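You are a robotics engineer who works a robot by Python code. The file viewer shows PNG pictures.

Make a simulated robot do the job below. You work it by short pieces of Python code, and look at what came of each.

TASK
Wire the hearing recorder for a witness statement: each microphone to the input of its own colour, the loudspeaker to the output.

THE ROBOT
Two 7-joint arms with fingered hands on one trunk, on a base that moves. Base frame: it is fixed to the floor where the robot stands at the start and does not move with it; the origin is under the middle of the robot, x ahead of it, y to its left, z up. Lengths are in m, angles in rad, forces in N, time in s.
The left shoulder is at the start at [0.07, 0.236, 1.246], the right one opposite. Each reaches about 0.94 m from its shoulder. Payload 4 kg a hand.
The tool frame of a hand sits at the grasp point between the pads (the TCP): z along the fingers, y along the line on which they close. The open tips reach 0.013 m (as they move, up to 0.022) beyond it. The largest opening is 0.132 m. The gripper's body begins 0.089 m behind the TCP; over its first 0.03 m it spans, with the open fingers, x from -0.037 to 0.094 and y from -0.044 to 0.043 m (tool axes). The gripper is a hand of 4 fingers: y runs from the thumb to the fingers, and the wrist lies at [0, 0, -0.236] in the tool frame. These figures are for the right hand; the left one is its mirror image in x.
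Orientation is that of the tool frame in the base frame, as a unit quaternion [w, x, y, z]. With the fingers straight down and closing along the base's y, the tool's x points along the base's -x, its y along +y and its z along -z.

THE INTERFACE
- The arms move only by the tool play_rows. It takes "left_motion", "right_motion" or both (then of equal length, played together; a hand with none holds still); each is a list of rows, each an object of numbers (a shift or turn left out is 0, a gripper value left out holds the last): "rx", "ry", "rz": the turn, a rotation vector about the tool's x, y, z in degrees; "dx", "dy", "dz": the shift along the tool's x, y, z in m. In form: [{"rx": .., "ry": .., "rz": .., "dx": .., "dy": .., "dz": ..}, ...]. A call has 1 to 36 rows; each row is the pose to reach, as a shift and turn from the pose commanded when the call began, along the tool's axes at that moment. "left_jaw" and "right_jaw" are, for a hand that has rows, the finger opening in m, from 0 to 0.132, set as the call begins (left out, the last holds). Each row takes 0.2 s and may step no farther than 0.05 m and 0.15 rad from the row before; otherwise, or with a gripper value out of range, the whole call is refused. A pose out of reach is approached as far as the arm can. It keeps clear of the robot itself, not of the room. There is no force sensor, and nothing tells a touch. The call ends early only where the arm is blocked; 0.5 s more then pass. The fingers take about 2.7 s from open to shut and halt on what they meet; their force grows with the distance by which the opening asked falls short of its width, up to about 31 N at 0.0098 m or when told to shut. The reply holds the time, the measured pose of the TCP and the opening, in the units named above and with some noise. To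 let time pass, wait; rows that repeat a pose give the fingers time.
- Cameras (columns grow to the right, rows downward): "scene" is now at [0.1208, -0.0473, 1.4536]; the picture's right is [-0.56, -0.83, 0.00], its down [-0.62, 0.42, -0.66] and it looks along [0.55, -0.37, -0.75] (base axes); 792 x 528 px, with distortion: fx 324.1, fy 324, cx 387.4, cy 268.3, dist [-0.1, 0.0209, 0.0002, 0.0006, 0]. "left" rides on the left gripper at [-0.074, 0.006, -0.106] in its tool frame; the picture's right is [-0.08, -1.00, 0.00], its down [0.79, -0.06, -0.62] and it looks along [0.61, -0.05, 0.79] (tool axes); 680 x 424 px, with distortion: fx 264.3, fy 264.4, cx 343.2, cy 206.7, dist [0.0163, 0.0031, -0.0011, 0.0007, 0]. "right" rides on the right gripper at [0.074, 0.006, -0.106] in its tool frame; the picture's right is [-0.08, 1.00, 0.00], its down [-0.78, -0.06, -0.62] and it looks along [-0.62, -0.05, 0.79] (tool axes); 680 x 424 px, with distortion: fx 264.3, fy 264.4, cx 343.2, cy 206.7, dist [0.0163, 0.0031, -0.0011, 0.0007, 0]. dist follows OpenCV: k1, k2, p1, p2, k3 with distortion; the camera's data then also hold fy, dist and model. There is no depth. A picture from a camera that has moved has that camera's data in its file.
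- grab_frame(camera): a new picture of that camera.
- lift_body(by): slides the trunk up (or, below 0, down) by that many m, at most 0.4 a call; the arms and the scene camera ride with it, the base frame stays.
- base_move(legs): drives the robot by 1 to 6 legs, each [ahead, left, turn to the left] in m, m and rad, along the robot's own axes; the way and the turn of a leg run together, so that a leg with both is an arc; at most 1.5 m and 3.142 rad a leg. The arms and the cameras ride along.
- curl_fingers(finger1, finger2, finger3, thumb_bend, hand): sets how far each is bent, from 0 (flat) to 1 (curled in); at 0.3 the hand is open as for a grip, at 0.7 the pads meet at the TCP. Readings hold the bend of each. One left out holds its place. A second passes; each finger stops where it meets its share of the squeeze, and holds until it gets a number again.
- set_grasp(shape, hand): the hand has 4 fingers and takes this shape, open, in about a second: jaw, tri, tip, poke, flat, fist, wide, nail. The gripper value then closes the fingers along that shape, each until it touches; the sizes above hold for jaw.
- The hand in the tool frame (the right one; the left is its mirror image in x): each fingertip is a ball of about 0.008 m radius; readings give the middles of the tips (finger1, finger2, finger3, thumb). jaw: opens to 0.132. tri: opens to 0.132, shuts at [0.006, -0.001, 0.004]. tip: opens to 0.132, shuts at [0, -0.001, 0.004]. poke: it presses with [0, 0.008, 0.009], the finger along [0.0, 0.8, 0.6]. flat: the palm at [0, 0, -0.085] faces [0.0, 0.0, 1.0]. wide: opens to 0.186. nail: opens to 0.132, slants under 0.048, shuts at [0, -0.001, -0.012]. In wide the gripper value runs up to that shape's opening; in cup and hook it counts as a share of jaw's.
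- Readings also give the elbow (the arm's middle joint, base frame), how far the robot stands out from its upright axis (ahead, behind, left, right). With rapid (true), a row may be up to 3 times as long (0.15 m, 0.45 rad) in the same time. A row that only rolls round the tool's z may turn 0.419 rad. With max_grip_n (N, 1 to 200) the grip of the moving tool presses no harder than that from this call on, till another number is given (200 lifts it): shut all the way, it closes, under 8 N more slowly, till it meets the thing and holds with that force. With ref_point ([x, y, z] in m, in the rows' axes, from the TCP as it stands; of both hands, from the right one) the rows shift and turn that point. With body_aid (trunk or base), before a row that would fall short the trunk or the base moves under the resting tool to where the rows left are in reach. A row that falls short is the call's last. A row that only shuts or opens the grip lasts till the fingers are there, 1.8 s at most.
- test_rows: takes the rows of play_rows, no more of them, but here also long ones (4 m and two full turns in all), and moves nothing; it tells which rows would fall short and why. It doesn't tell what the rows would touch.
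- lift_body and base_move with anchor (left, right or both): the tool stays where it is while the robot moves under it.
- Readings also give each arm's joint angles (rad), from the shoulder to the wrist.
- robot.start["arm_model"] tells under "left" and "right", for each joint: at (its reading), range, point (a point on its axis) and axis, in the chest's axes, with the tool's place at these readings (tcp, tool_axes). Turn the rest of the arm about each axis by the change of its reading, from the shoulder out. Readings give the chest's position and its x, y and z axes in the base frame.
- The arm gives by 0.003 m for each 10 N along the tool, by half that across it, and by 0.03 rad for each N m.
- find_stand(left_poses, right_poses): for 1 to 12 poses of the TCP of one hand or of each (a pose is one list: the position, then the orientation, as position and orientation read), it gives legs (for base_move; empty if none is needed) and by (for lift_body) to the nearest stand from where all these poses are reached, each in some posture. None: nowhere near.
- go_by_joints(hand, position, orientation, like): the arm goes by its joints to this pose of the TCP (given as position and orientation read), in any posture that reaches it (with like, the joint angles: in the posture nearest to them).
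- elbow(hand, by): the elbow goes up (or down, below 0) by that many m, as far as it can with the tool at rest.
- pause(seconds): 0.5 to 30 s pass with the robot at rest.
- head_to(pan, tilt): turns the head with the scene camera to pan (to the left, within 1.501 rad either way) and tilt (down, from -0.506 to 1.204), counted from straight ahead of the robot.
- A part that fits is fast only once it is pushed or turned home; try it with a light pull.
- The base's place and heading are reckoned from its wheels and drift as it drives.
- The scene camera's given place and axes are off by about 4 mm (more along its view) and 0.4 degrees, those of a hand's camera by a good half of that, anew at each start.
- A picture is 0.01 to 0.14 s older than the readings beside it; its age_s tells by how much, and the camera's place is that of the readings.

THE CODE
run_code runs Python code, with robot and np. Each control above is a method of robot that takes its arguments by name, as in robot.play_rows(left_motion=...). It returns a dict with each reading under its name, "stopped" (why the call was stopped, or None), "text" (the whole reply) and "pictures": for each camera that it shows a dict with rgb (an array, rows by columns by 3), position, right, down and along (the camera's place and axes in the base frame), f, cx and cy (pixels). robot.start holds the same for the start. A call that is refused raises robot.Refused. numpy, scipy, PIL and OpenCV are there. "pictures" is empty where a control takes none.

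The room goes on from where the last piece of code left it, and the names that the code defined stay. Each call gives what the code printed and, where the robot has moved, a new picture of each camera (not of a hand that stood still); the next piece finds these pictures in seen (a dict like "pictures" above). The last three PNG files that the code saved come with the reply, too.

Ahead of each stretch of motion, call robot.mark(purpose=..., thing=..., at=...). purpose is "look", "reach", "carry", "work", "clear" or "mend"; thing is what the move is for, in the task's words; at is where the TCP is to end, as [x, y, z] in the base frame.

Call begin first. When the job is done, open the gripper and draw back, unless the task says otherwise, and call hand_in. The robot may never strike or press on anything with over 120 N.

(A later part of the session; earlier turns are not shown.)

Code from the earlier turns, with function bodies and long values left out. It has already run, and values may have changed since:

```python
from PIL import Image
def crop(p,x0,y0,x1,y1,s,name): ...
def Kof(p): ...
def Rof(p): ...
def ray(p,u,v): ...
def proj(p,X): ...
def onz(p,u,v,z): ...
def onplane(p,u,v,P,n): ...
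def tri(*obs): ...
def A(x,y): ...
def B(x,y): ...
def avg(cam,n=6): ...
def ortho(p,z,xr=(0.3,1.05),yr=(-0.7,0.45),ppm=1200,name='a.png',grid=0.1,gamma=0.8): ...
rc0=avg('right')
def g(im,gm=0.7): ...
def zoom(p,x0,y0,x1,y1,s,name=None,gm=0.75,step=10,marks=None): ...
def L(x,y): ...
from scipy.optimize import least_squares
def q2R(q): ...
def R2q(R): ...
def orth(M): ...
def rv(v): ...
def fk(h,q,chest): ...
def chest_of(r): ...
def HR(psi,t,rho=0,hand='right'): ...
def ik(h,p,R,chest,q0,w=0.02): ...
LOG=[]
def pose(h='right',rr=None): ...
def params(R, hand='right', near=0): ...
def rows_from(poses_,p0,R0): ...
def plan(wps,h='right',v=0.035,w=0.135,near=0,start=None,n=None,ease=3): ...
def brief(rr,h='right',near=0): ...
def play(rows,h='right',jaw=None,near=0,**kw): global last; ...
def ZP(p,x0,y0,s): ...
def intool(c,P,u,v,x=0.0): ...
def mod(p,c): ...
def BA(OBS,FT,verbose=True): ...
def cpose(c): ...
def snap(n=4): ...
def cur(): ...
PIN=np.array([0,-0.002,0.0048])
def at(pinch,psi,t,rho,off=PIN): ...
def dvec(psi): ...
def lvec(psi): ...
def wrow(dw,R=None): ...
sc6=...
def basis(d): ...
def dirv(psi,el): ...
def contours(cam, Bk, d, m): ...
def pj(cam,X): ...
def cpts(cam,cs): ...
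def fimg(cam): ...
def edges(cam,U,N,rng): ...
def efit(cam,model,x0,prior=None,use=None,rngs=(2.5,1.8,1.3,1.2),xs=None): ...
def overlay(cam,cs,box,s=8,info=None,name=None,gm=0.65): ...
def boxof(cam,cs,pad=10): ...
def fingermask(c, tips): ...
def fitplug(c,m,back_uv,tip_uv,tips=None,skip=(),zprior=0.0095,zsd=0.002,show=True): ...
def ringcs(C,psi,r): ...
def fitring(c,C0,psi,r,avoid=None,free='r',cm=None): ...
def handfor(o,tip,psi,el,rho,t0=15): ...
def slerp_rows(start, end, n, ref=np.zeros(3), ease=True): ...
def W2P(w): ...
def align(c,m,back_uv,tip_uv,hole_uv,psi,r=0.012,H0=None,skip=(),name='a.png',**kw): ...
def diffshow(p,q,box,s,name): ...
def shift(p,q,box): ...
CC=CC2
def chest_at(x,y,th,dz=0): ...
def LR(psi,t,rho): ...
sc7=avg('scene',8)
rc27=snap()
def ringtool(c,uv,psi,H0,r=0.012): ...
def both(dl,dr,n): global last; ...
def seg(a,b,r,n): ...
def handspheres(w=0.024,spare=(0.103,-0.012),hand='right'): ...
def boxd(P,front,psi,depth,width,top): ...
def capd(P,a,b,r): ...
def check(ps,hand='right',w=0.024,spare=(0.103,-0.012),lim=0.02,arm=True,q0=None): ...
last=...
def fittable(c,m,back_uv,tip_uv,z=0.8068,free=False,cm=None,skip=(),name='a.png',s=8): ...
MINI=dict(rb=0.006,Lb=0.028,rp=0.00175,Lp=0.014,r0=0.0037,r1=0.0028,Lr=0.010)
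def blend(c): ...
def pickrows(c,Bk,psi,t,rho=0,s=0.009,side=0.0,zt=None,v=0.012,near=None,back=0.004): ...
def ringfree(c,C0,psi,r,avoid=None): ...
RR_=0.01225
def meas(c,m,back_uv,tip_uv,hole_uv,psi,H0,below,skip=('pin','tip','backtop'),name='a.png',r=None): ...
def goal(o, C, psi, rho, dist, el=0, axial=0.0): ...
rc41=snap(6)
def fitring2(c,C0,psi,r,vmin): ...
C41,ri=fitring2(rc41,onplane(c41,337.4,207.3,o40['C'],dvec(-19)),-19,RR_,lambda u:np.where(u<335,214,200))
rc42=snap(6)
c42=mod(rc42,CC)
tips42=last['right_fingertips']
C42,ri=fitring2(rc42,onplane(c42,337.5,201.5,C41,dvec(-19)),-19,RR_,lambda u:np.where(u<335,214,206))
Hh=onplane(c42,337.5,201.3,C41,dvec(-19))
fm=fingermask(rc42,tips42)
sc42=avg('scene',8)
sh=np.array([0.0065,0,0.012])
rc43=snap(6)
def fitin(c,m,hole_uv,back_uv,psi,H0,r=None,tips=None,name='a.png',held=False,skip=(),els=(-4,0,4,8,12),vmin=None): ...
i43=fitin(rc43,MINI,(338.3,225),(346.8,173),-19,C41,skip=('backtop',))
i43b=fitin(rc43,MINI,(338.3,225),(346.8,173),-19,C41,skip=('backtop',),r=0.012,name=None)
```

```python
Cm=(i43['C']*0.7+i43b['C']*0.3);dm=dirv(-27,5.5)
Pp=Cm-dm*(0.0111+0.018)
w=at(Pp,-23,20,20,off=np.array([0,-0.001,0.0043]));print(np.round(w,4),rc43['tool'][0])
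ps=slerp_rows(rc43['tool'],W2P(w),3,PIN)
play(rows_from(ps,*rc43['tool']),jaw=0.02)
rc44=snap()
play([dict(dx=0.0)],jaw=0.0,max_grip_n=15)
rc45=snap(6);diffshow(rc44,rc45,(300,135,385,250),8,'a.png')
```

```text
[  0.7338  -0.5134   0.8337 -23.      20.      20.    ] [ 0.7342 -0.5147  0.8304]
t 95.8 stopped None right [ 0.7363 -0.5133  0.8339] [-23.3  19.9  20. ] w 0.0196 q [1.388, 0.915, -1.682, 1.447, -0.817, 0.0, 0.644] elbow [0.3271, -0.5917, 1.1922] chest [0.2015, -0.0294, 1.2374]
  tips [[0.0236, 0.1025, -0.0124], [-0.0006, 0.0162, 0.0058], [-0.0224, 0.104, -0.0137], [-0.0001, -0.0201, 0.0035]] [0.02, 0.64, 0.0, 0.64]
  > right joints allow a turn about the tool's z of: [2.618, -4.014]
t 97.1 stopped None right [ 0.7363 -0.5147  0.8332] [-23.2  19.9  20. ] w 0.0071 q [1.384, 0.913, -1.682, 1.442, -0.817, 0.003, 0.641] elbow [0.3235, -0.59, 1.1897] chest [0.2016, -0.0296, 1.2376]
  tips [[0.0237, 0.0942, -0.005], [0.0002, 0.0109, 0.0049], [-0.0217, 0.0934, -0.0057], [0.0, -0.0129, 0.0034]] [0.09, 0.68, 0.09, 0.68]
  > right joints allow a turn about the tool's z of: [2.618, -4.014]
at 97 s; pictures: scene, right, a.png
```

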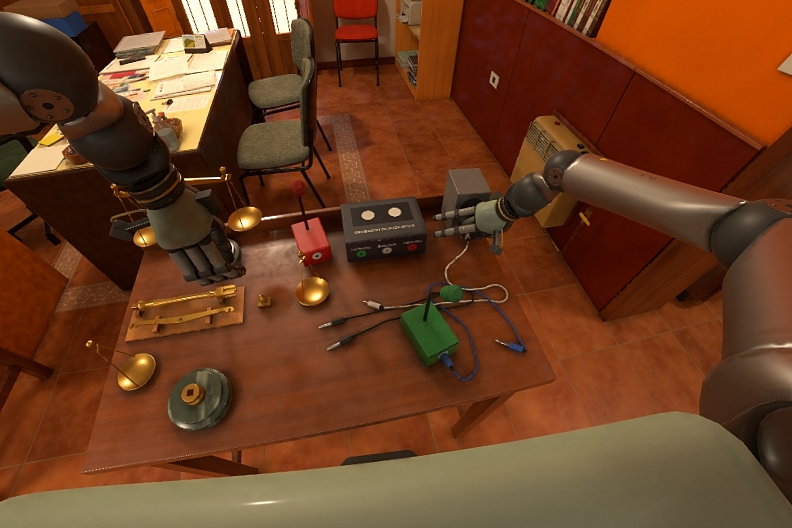

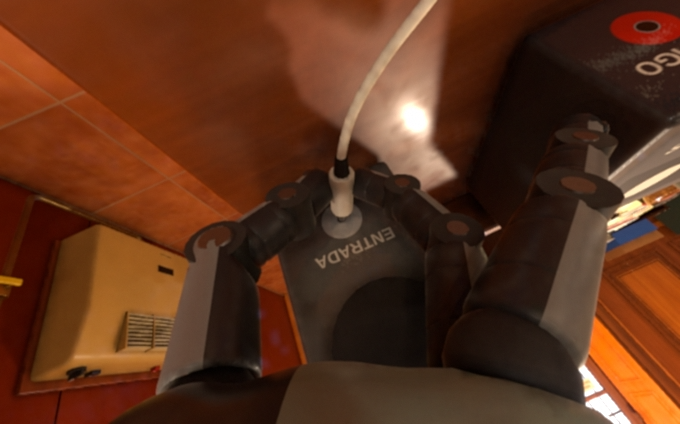

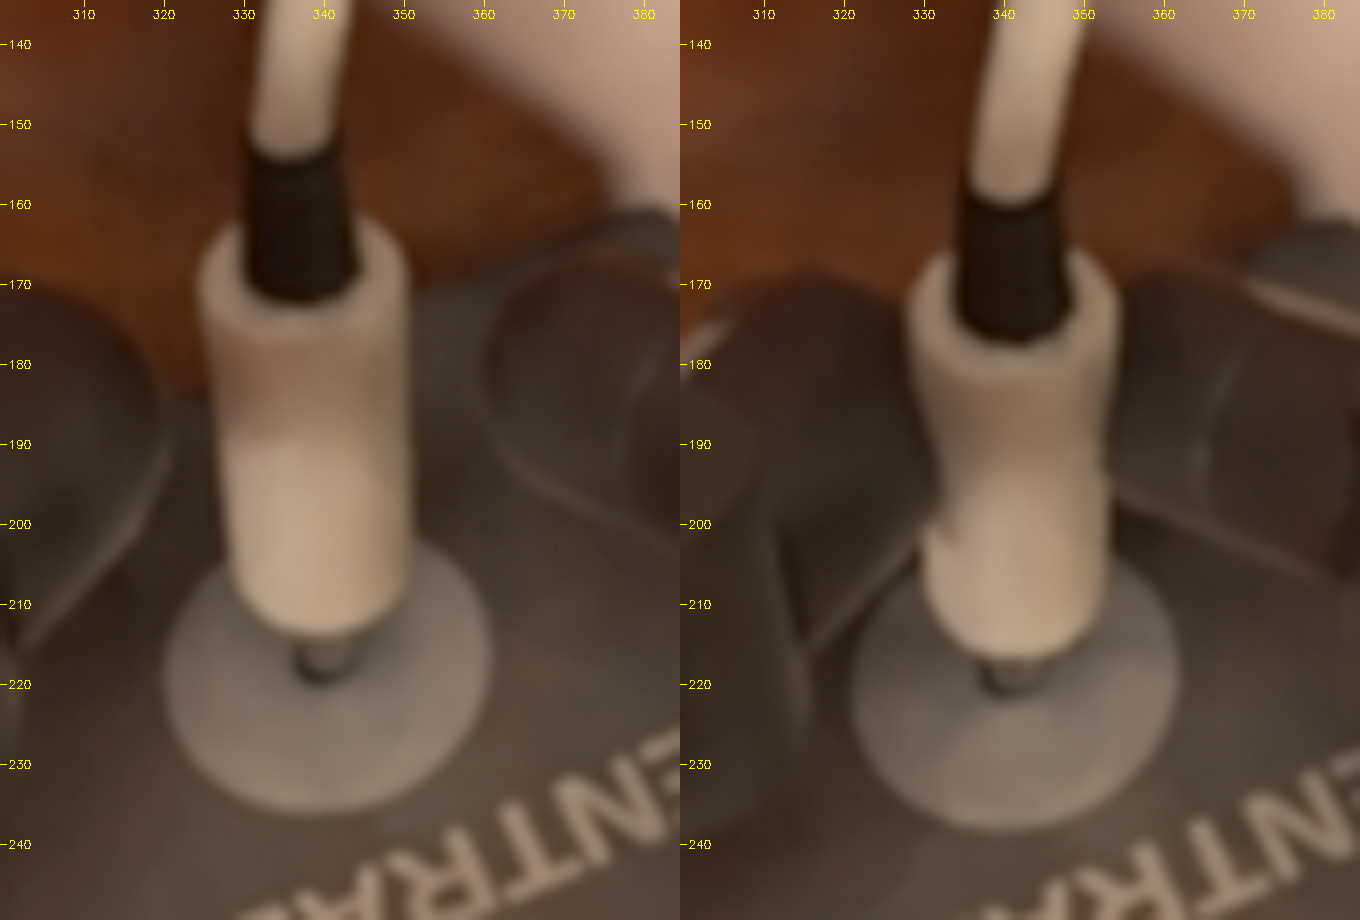

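```python
i45=fitin(rc45,MINI,(340.7,219),(341.3,174),-19,C41,skip=('backtop',),held=True,r=0.01217)
def swing(c,ii,psi,push,n=3,el=0):
    p,R=c['tool'];dd=dirv(psi,el);wv=np.cross(ii['d'],dd);ang=np.arcsin(np.linalg.norm(wv));Q=rv(wv/np.linalg.norm(wv)*ang)
    R1=Q@R;p1=ii['C']+Q@(p-ii['C'])+dd*push
    return slerp_rows((p,R),(p1,R1),n,R.T@(ii['C']-p),ease=False)
robot.mark(purpose='work',thing='plug of the white lead into the loudspeaker',at=[0.745,-0.521,0.836])
ps=swing(rc45,i45,-19,0.001,2);p1,R1=ps[-1]
ps+=[(p1+dvec(-19)*0.002*k,R1) for k in (1,2,3)]
check(ps,w=0.012,spare=(0.08,0.003),lim=0.015,arm=False)
play(rows_from(ps,*rc45['tool']));print('aim',pose()[0]*0+ps[-1][0]-rc45['tool'][0],'got',np.array(LOG[-1]['right_position'])-LOG[-2]['right_position'])
rc46=snap(6);diffshow(rc45,rc46,(300,135,385,250),8,'b.png')
```

```text
ring [ 0.7609 -0.5271  0.8319] gap 10.9 mm heading -29.3 elev 3.4 sd [0.0002 0.1531 0.3907]
back in tool [9.1585 0.6994 1.2801] front in tool [-17.8539  -1.5639   8.2952] hole in tool [-28.3836  -2.4462  11.0297]
  near: [('spare', 'spk', 8.4, 4), ('thumb', 'spk', 14.1, 4)]
t 98.5 stopped None right [ 0.7386 -0.5215  0.8343] [-13.8  16.1  20.2] w 0.0074 q [1.431, 0.826, -1.723, 1.244, -0.909, 0.215, 0.426] elbow [0.354, -0.58, 1.1966] chest [0.2012, -0.0294, 1.2376]
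  tips [[0.0235, 0.0801, 0.0031], [0.0002, 0.0109, 0.0049], [-0.023, 0.0773, 0.0039], [0.0, -0.0129, 0.0034]] [0.25, 0.68, 0.27, 0.68]
  > right joints allow a turn about the tool's z of: [2.967, -3.84]
aim [ 0.0047 -0.0074  0.0018] got [ 0.0023 -0.0068  0.0011]
at 99 s; pictures: scene, right, a.png, b.png
```

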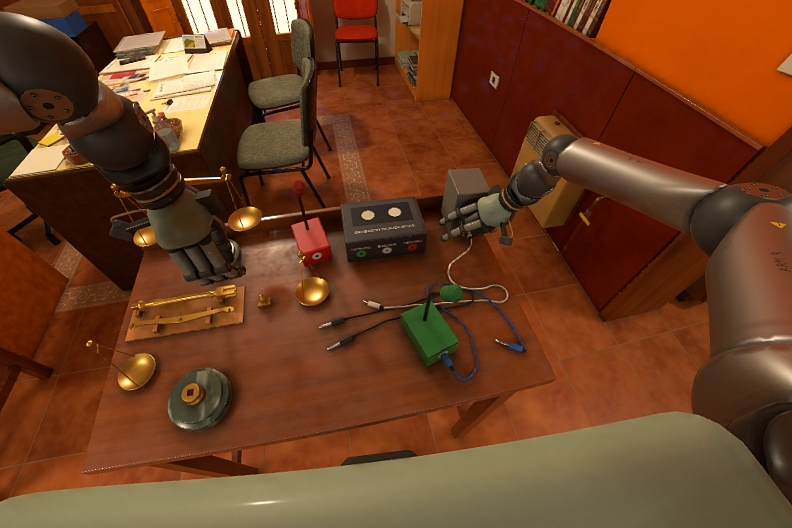

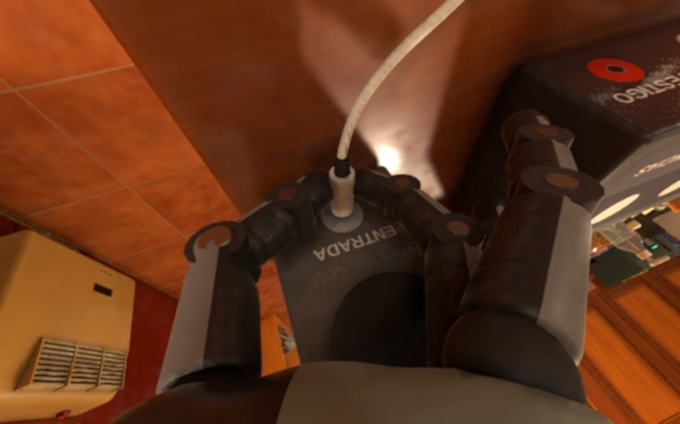

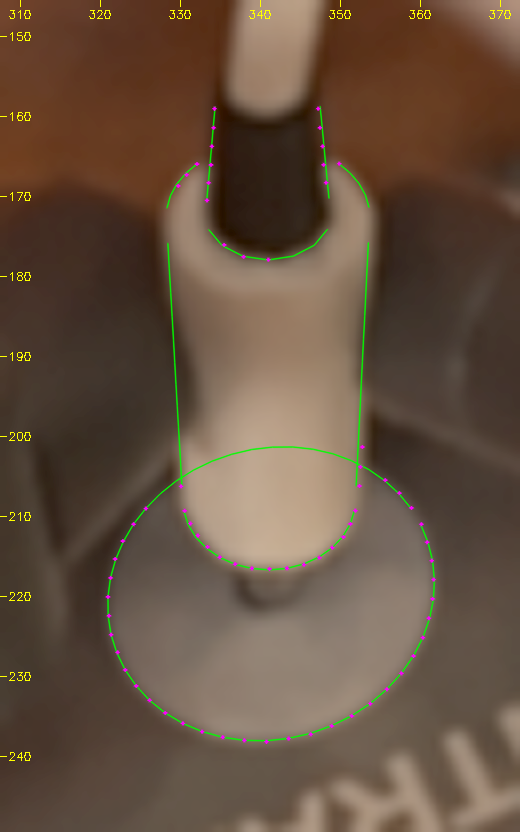

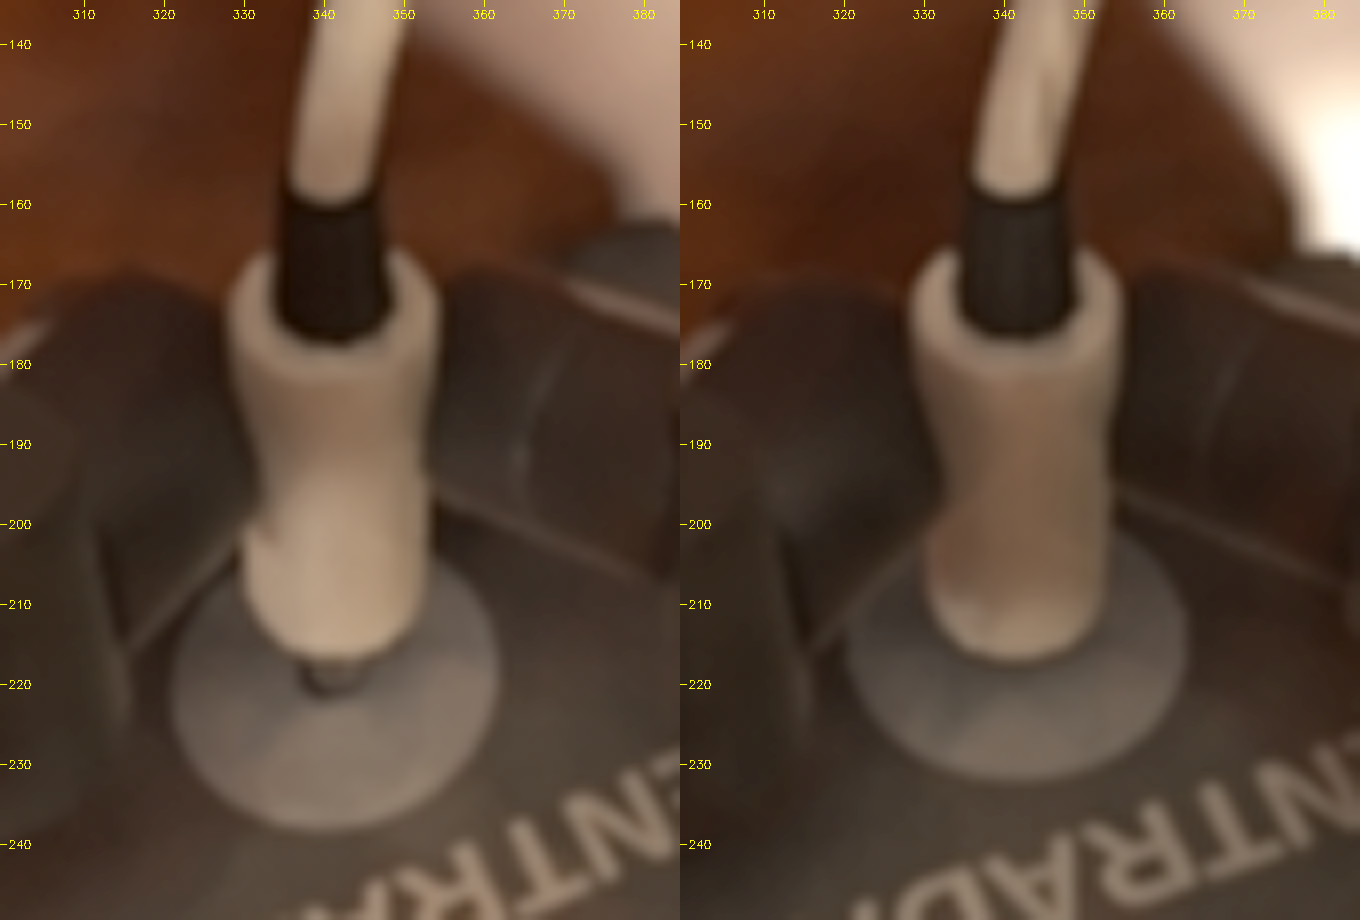

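```python
R_=pose()[1];p_=pose()[0]
play([wrow(dvec(-19)*0.002*k,R_) for k in (1,2,3,4)]);print('got',(pose()[0]-p_)@dvec(-19))
rc47=snap(6);diffshow(rc46,rc47,(300,135,385,250),8,'b.png')
sc47=avg('scene');diffshow(sc42,sc47,(430,160,510,250),7,'a.png')
```

```text
t 99.6 stopped None right [ 0.7438 -0.5227  0.832 ] [-13.9  15.9  20.2] w 0.0074 q [1.431, 0.806, -1.724, 1.208, -0.913, 0.23, 0.414] elbow [0.3599, -0.5734, 1.1975] chest [0.2021, -0.0289, 1.2369]
  tips [[0.0235, 0.0779, 0.0034], [0.0002, 0.0109, 0.0049], [-0.023, 0.0773, 0.0039], [0.0, -0.0129, 0.0034]] [0.26, 0.68, 0.27, 0.68]
  > right joints allow a turn about the tool's z of: [2.967, -3.84]
got 0.005307378378465048
at 100 s; pictures: scene, right, b.png, a.png
```

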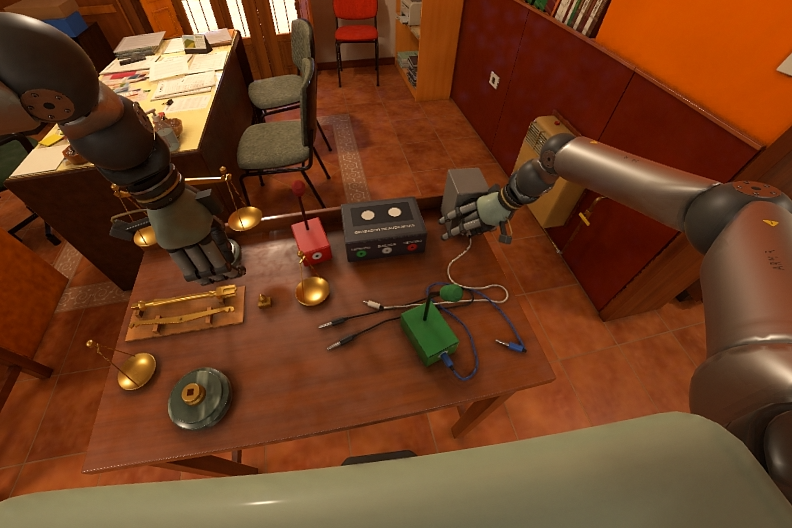

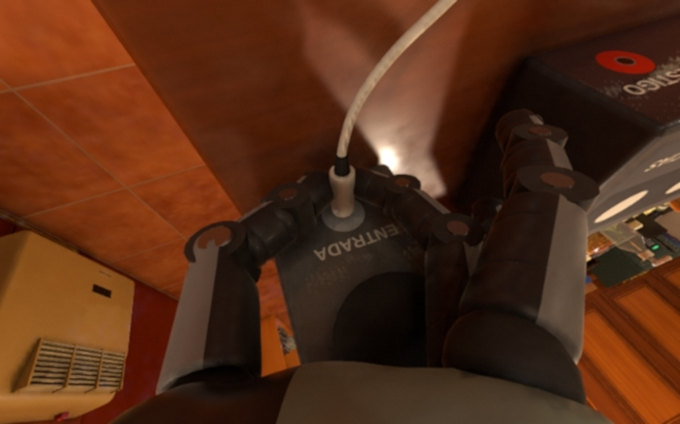

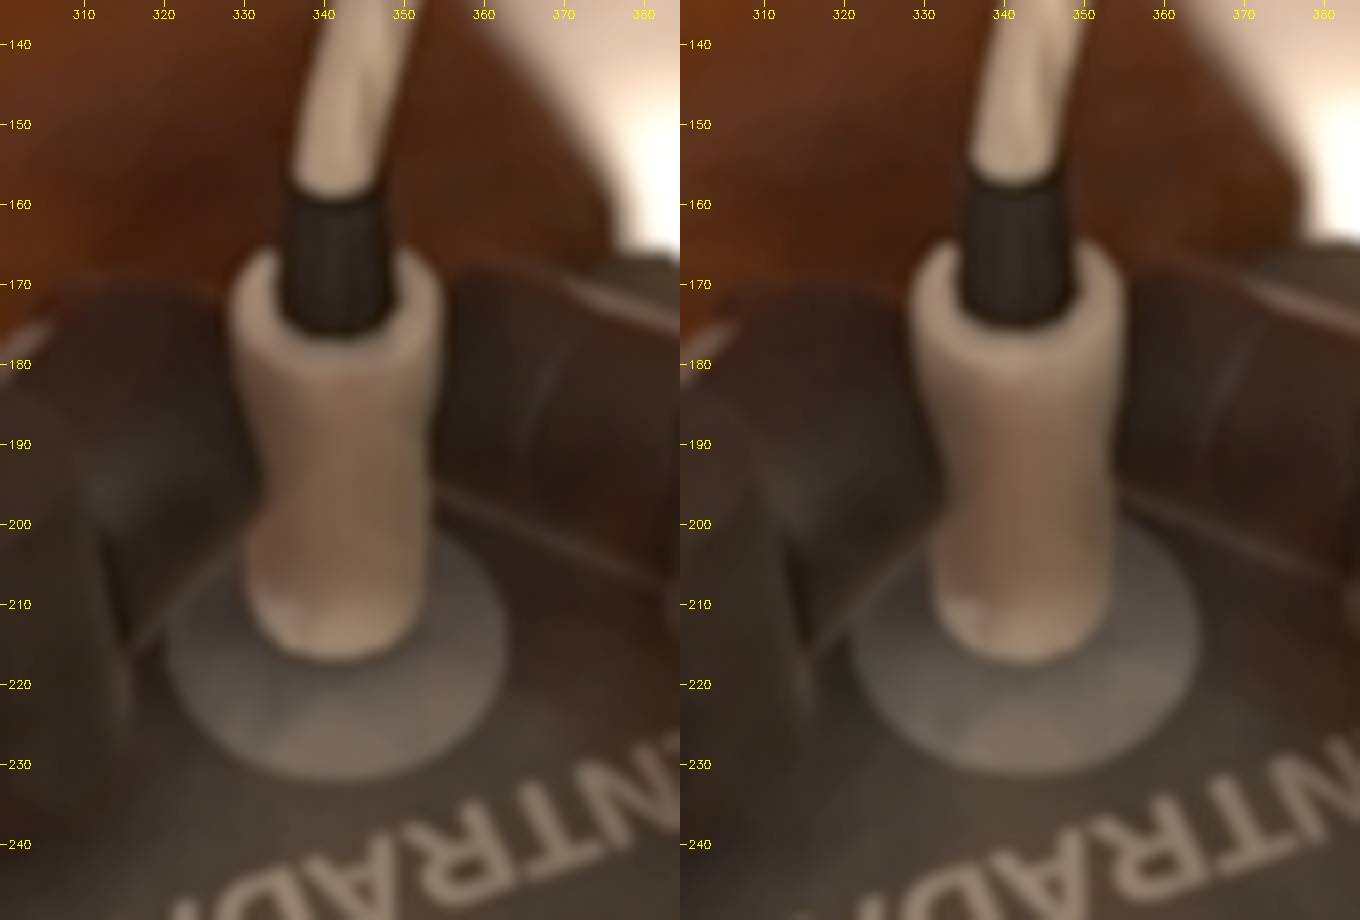

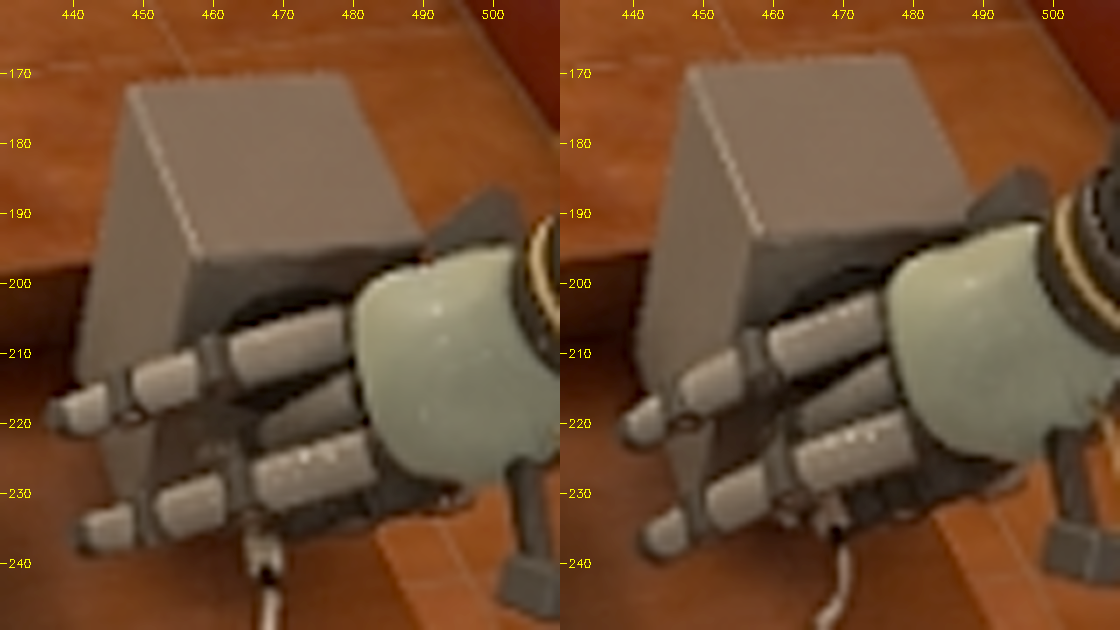

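```python
def intoolc(cam,P,u,v,y=0.0):
    X=onplane(cam,u,v,P[0]+P[1][:,1]*y,P[1][:,1]);return P[1].T@(X-P[0])
Image.fromarray(np.hstack([zoom(sc6,385,270,465,360,8,gm=0.6),zoom(sc47,455,170,535,260,8,gm=0.6)])).save('a.png')
lc47=avg('left');zoom(lc47,330,200,520,400,5,'b.png',gm=0.6)
zoom(sc7,440,295,530,400,8,'c.png',gm=0.6)
print(pj(lc47,[[0.783,-0.49,0.941],[0.757,-0.567,0.941],[0.765,-0.527,0.832]]))
```

```text
[[428.8659 327.32  ]
 [415.8362 339.9499]
 [411.2632 287.2512]]
at 100 s; pictures: a.png, b.png, c.png
```

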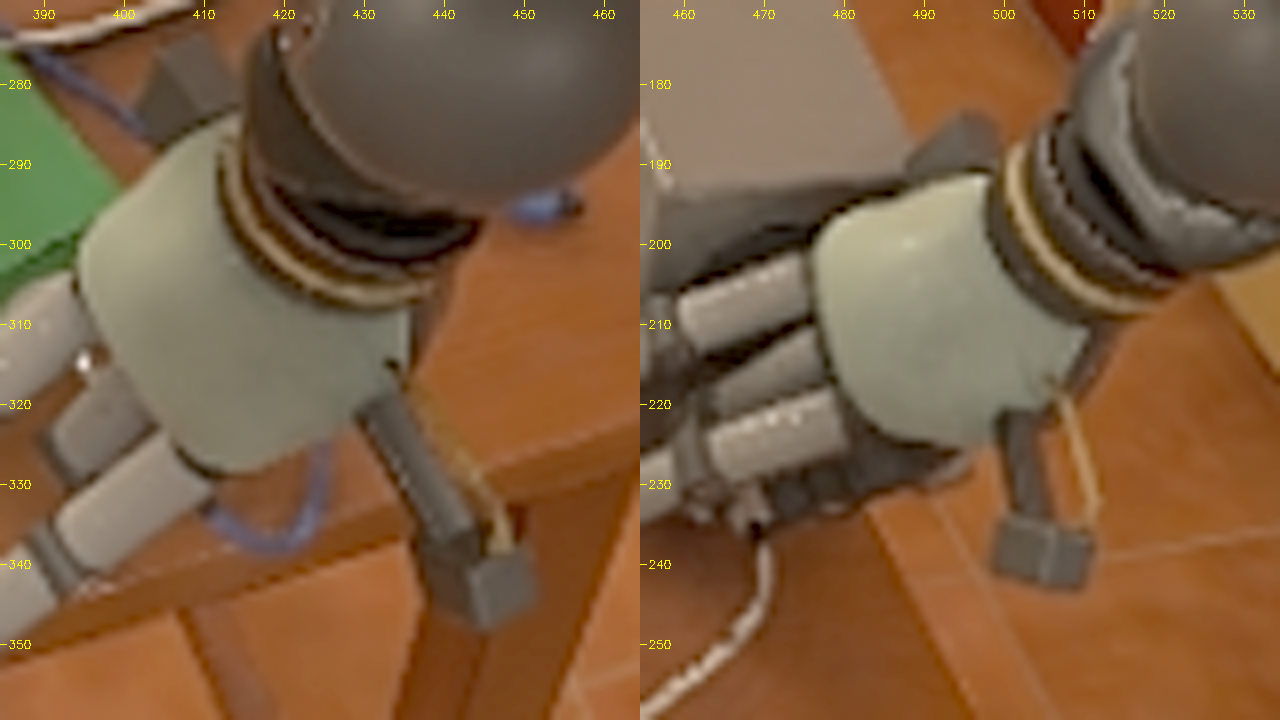

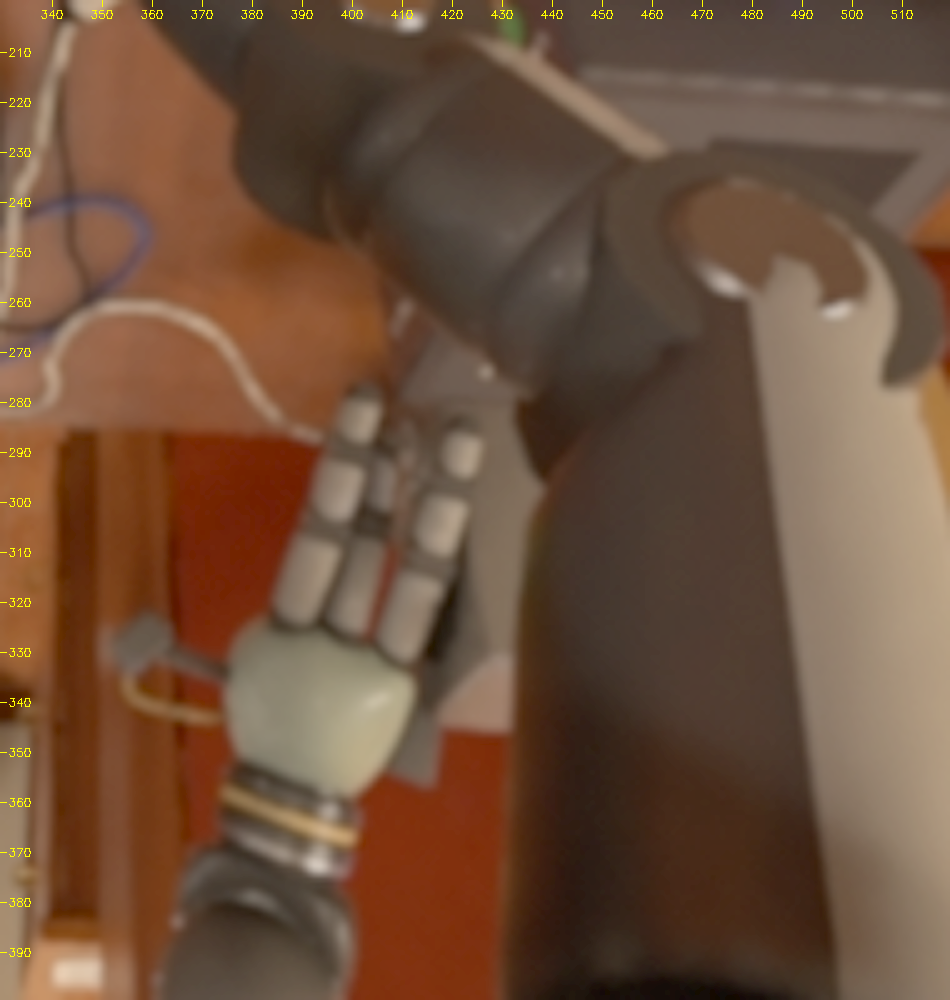

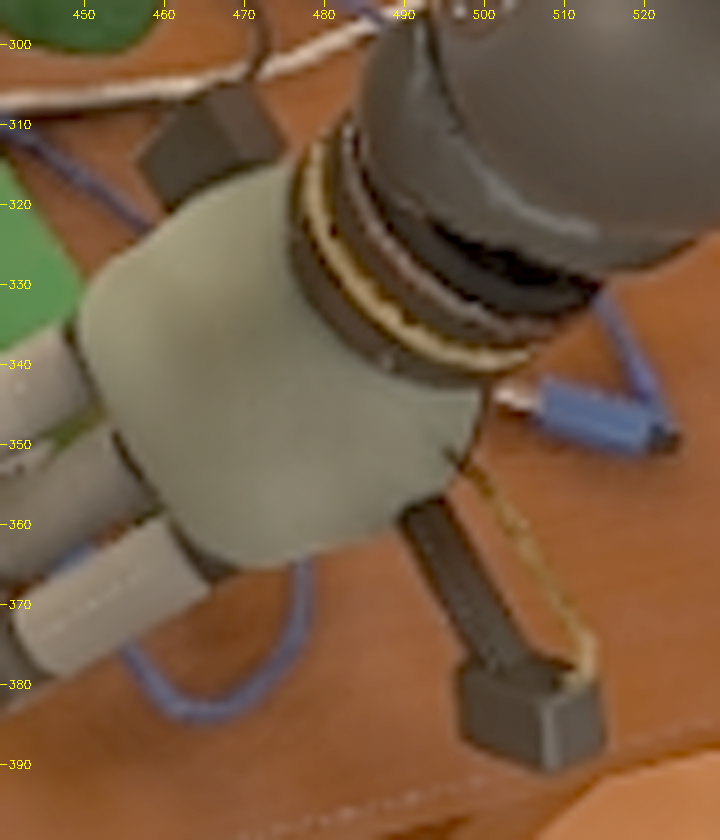

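```python
P27=rc27['tool']
for uv in ((456.5,314.5),(465,305.5),(469,305),(475.5,312.5),(449.5,333),(500,388),(514,388),(497,379)): print(uv,intoolc(sc7,P27,*uv,0.004 if uv[0]<490 else 0.006))
p,R=rc47['tool'];C47,ri=fitring2(rc47,onplane(mod(rc47,CC),343,213,C41+dvec(-19)*0.004,dvec(-19)),-19,0.01217,lambda u:208+0*u);print(C47)
for uv in ((456.5,314.5),(465,305.5),(449.5,333)):
    q=p+R@intoolc(sc7,P27,*uv,0.004)-C47;print('fwd of face %.1f left %.1f above socket %.1f'%(q@dvec(-19)*1000,q@lvec(-19)*1000,q[2]*1000))
```

```text
(456.5, 314.5) [-0.0616  0.004  -0.1017]
(465, 305.5) [-0.0604  0.004  -0.1322]
(469, 305) [-0.0555  0.004  -0.1409]
(475.5, 312.5) [-0.0382  0.004  -0.1439]
(449.5, 333) [-0.0482  0.004  -0.0583]
(500, 388) [ 0.0782  0.006  -0.0997]
(514, 388) [ 0.0892  0.006  -0.1268]
(497, 379) [ 0.0646  0.006  -0.1048]
[ 0.7633 -0.5273  0.8322]
fwd of face 12.3 left -34.8 above socket 110.7
fwd of face 3.8 left -45.6 above socket 137.9
fwd of face 9.9 left -19.2 above socket 68.2
at 100 s; pictures: none, as the robot has not moved
```

```python
_hs=handspheres
def handspheres(w=0.024,spare=(0.103,-0.012),hand='right'):
    H=_hs(w,spare,hand);sg=1 if hand=='right' else -1
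    H['fin']=seg([-sg*0.043,0.004,-0.112],[-sg*0.045,0.004,-0.138],0.009,3);return H
i47=fitin(rc47,MINI,(343,213),(341.7,172),-19,C47,skip=('backtop',),held=True,r=0.01217,vmin=205)
robot.mark(purpose='mend',thing='plug of the white lead in the loudspeaker',at=[0.743,-0.522,0.835])
p,R=rc47['tool'];Pp=i47['C']-dvec(-19)*(i47['gap']+0.020)
print('pinch now',p+R@PIN,'wanted',Pp)
w=at(Pp,-19,29,17,off=np.array([0,-0.001,0.0043]))
# the command stands about 5 mm ahead of the loaded hand
lag=dvec(-19)*0.0048+np.array([0,0,0.0015])
ps=slerp_rows((p+lag,R),W2P(w),4,PIN);rows=rows_from(ps,p+lag,R)
play(rows,jaw=0.019)
rc48=snap(6);print(rc48['tool'][0],np.round(w,4));zoom(rc48,290,135,390,250,8,'b.png',gm=0.55)
```

```text
ring [ 0.7635 -0.5273  0.8321] gap 4.1 mm heading -18.6 elev 2.1 sd [0.0002 0.1344 0.3505]
back in tool [10.1673  1.0812  0.9665] front in tool [-17.1412  -0.6931   6.8908] hole in tool [-21.1396  -0.9529   7.7582]
pinch now [ 0.7429 -0.5222  0.829 ] wanted [ 0.7407 -0.5194  0.8321]
t 100.9 stopped None right [ 0.7408 -0.5203  0.835 ] [-19.   29.4  16.8] w 0.0181 q [1.339, 0.977, -1.672, 1.56, -0.679, -0.162, 0.56] elbow [0.2996, -0.5994, 1.1828] chest [0.2014, -0.0305, 1.2372]
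  tips [[0.023, 0.0806, 0.0029], [0.0, 0.0172, 0.0046], [-0.0231, 0.0813, 0.0028], [-0.0008, -0.0183, 0.0031]] [0.23, 0.65, 0.24, 0.64]
  > right joints allow a turn about the tool's z of: [2.618, -3.84]
[ 0.7399 -0.5199  0.8353] [  0.7387  -0.5189   0.836  -19.      29.      17.    ]
at 101 s; pictures: scene, right, a.png, b.png
```

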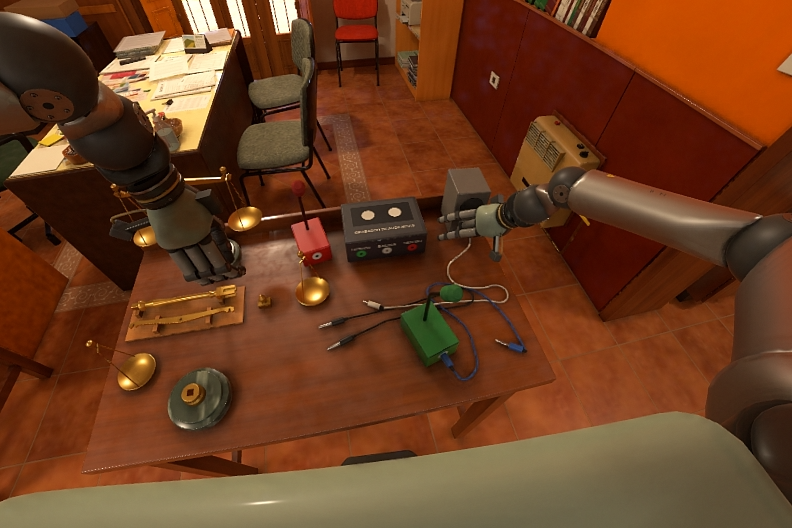

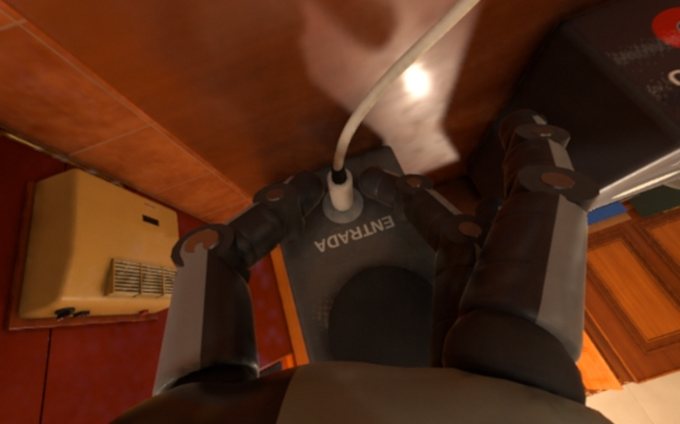

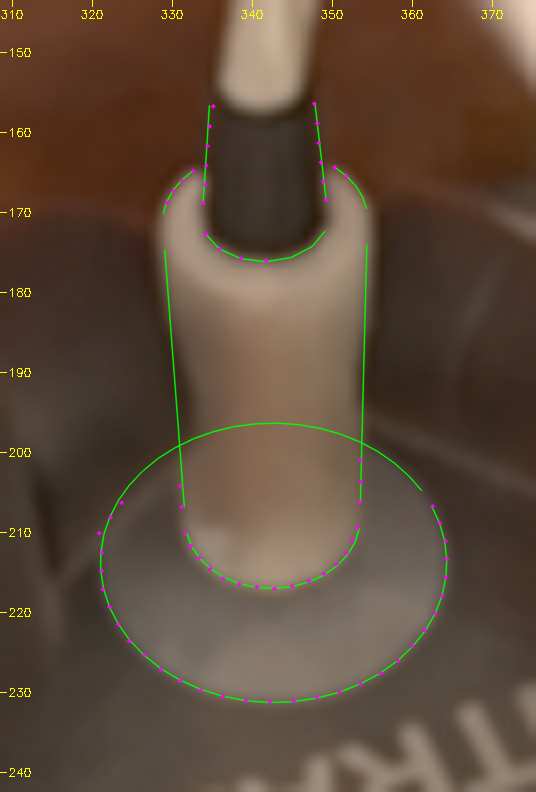

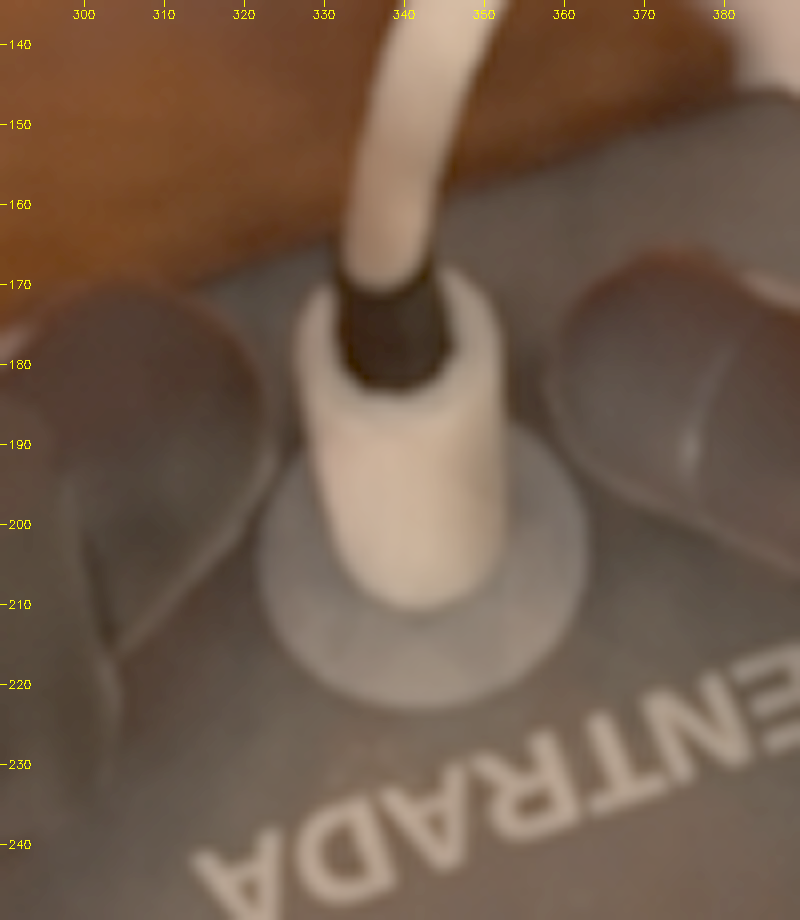

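```python
i48=fitin(rc48,MINI,(342.5,204),(339.3,178.5),-19,C47,skip=('backtop',),r=0.01217,vmin=192,name=None)
play([dict(dx=0.0)],jaw=0.0,max_grip_n=25)
rc49=snap()
robot.mark(purpose='work',thing='plug of the white lead into the loudspeaker',at=[0.747,-0.522,0.835])
R_=pose()[1];p_=pose()[0]
play([wrow(dvec(-19)*0.0025*k,R_) for k in (1,2,3,4)]);print('got',(pose()[0]-p_)@dvec(-19))
rc50=snap(6);diffshow(rc49,rc50,(300,135,385,250),8,'b.png')
```

```text
ring [ 0.7658 -0.5288  0.8308] gap 4.4 mm heading -20.3 elev -0.5 sd [0.0002 0.073  0.2602]
back in tool [ 6.5336 -0.5233  1.208 ] front in tool [-17.8005  -1.1634  15.0442] hole in tool [-21.6548  -1.2648  17.2358]
t 102.8 stopped None right [ 0.7412 -0.5208  0.8346] [-18.8  29.5  16.8] w 0.0086 q [1.339, 0.977, -1.674, 1.56, -0.679, -0.161, 0.56] elbow [0.2996, -0.5994, 1.1828] chest [0.2018, -0.0305, 1.2372]
  tips [[0.0228, 0.0814, 0.0017], [-0.0005, 0.01, 0.0051], [-0.0235, 0.0814, 0.0023], [0.0004, -0.0129, 0.0026]] [0.23, 0.69, 0.22, 0.67]
  > right joints allow a turn about the tool's z of: [2.618, -3.84]
t 104.0 stopped None right [ 0.7467 -0.5236  0.8328] [-19.   29.2  16.8] w 0.0085 q [1.34, 0.956, -1.67, 1.524, -0.688, -0.143, 0.552] elbow [0.308, -0.599, 1.1864] chest [0.2015, -0.0305, 1.2371]
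  tips [[0.0226, 0.0785, 0.0042], [0.0002, 0.0093, 0.0042], [-0.0225, 0.0782, 0.0039], [-0.0005, -0.0126, 0.0021]] [0.26, 0.7, 0.26, 0.67]
  > right joints allow a turn about the tool's z of: [4.712, -3.84]
got 0.00611194299827631
at 104 s; pictures: scene, right, b.png
```

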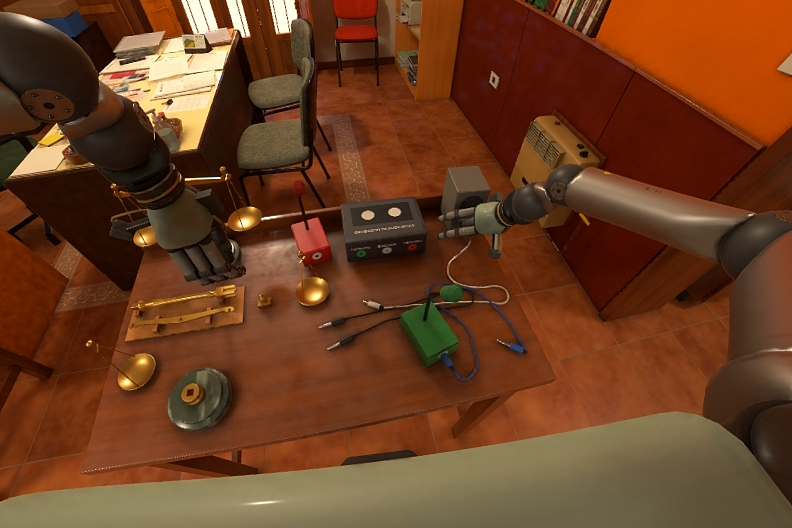

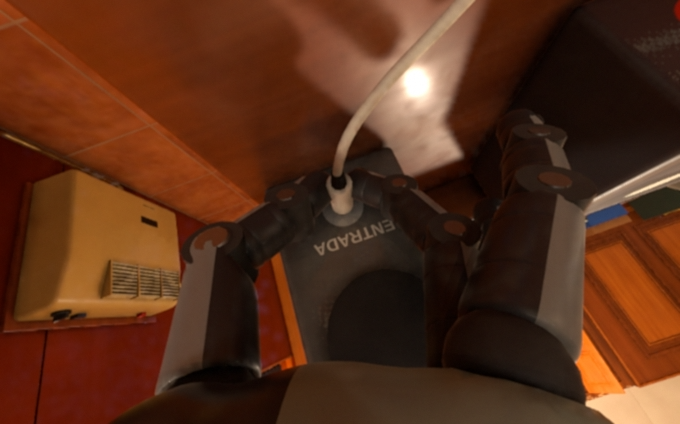

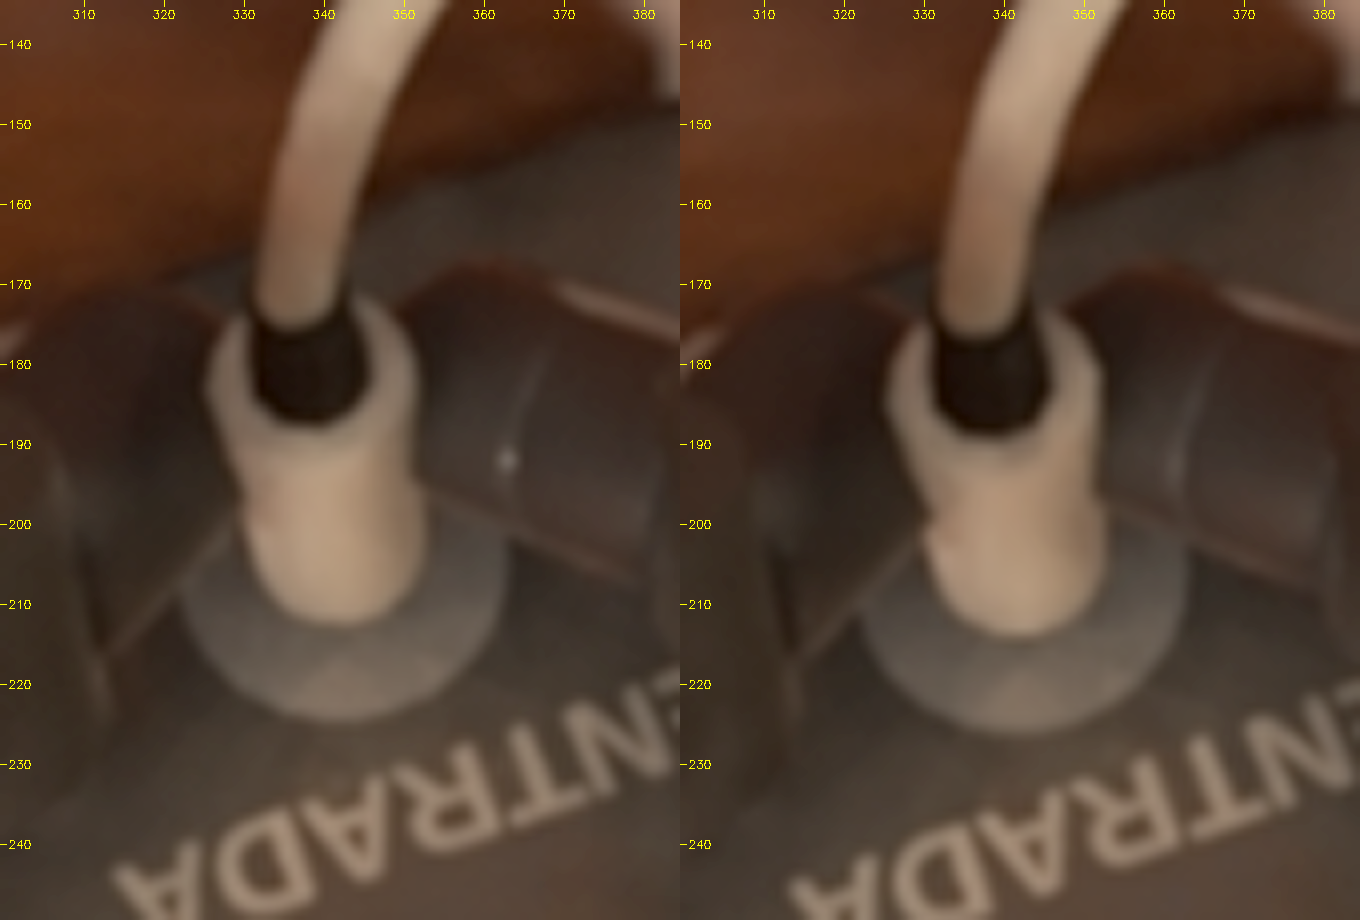

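```python
sc50=avg('scene',10)
Image.fromarray(np.hstack([zoom(sc7,415,160,500,245,8,gm=0.5),zoom(sc50,415,160,500,245,8,gm=0.5)])).save('a.png')
zoom(rc0,290,235,420,355,8,'b.png',gm=0.5)
zoom(rc41,370,60,540,260,5,'c.png',gm=0.45)
```

```text
at 104 s; pictures: a.png, b.png, c.png
```

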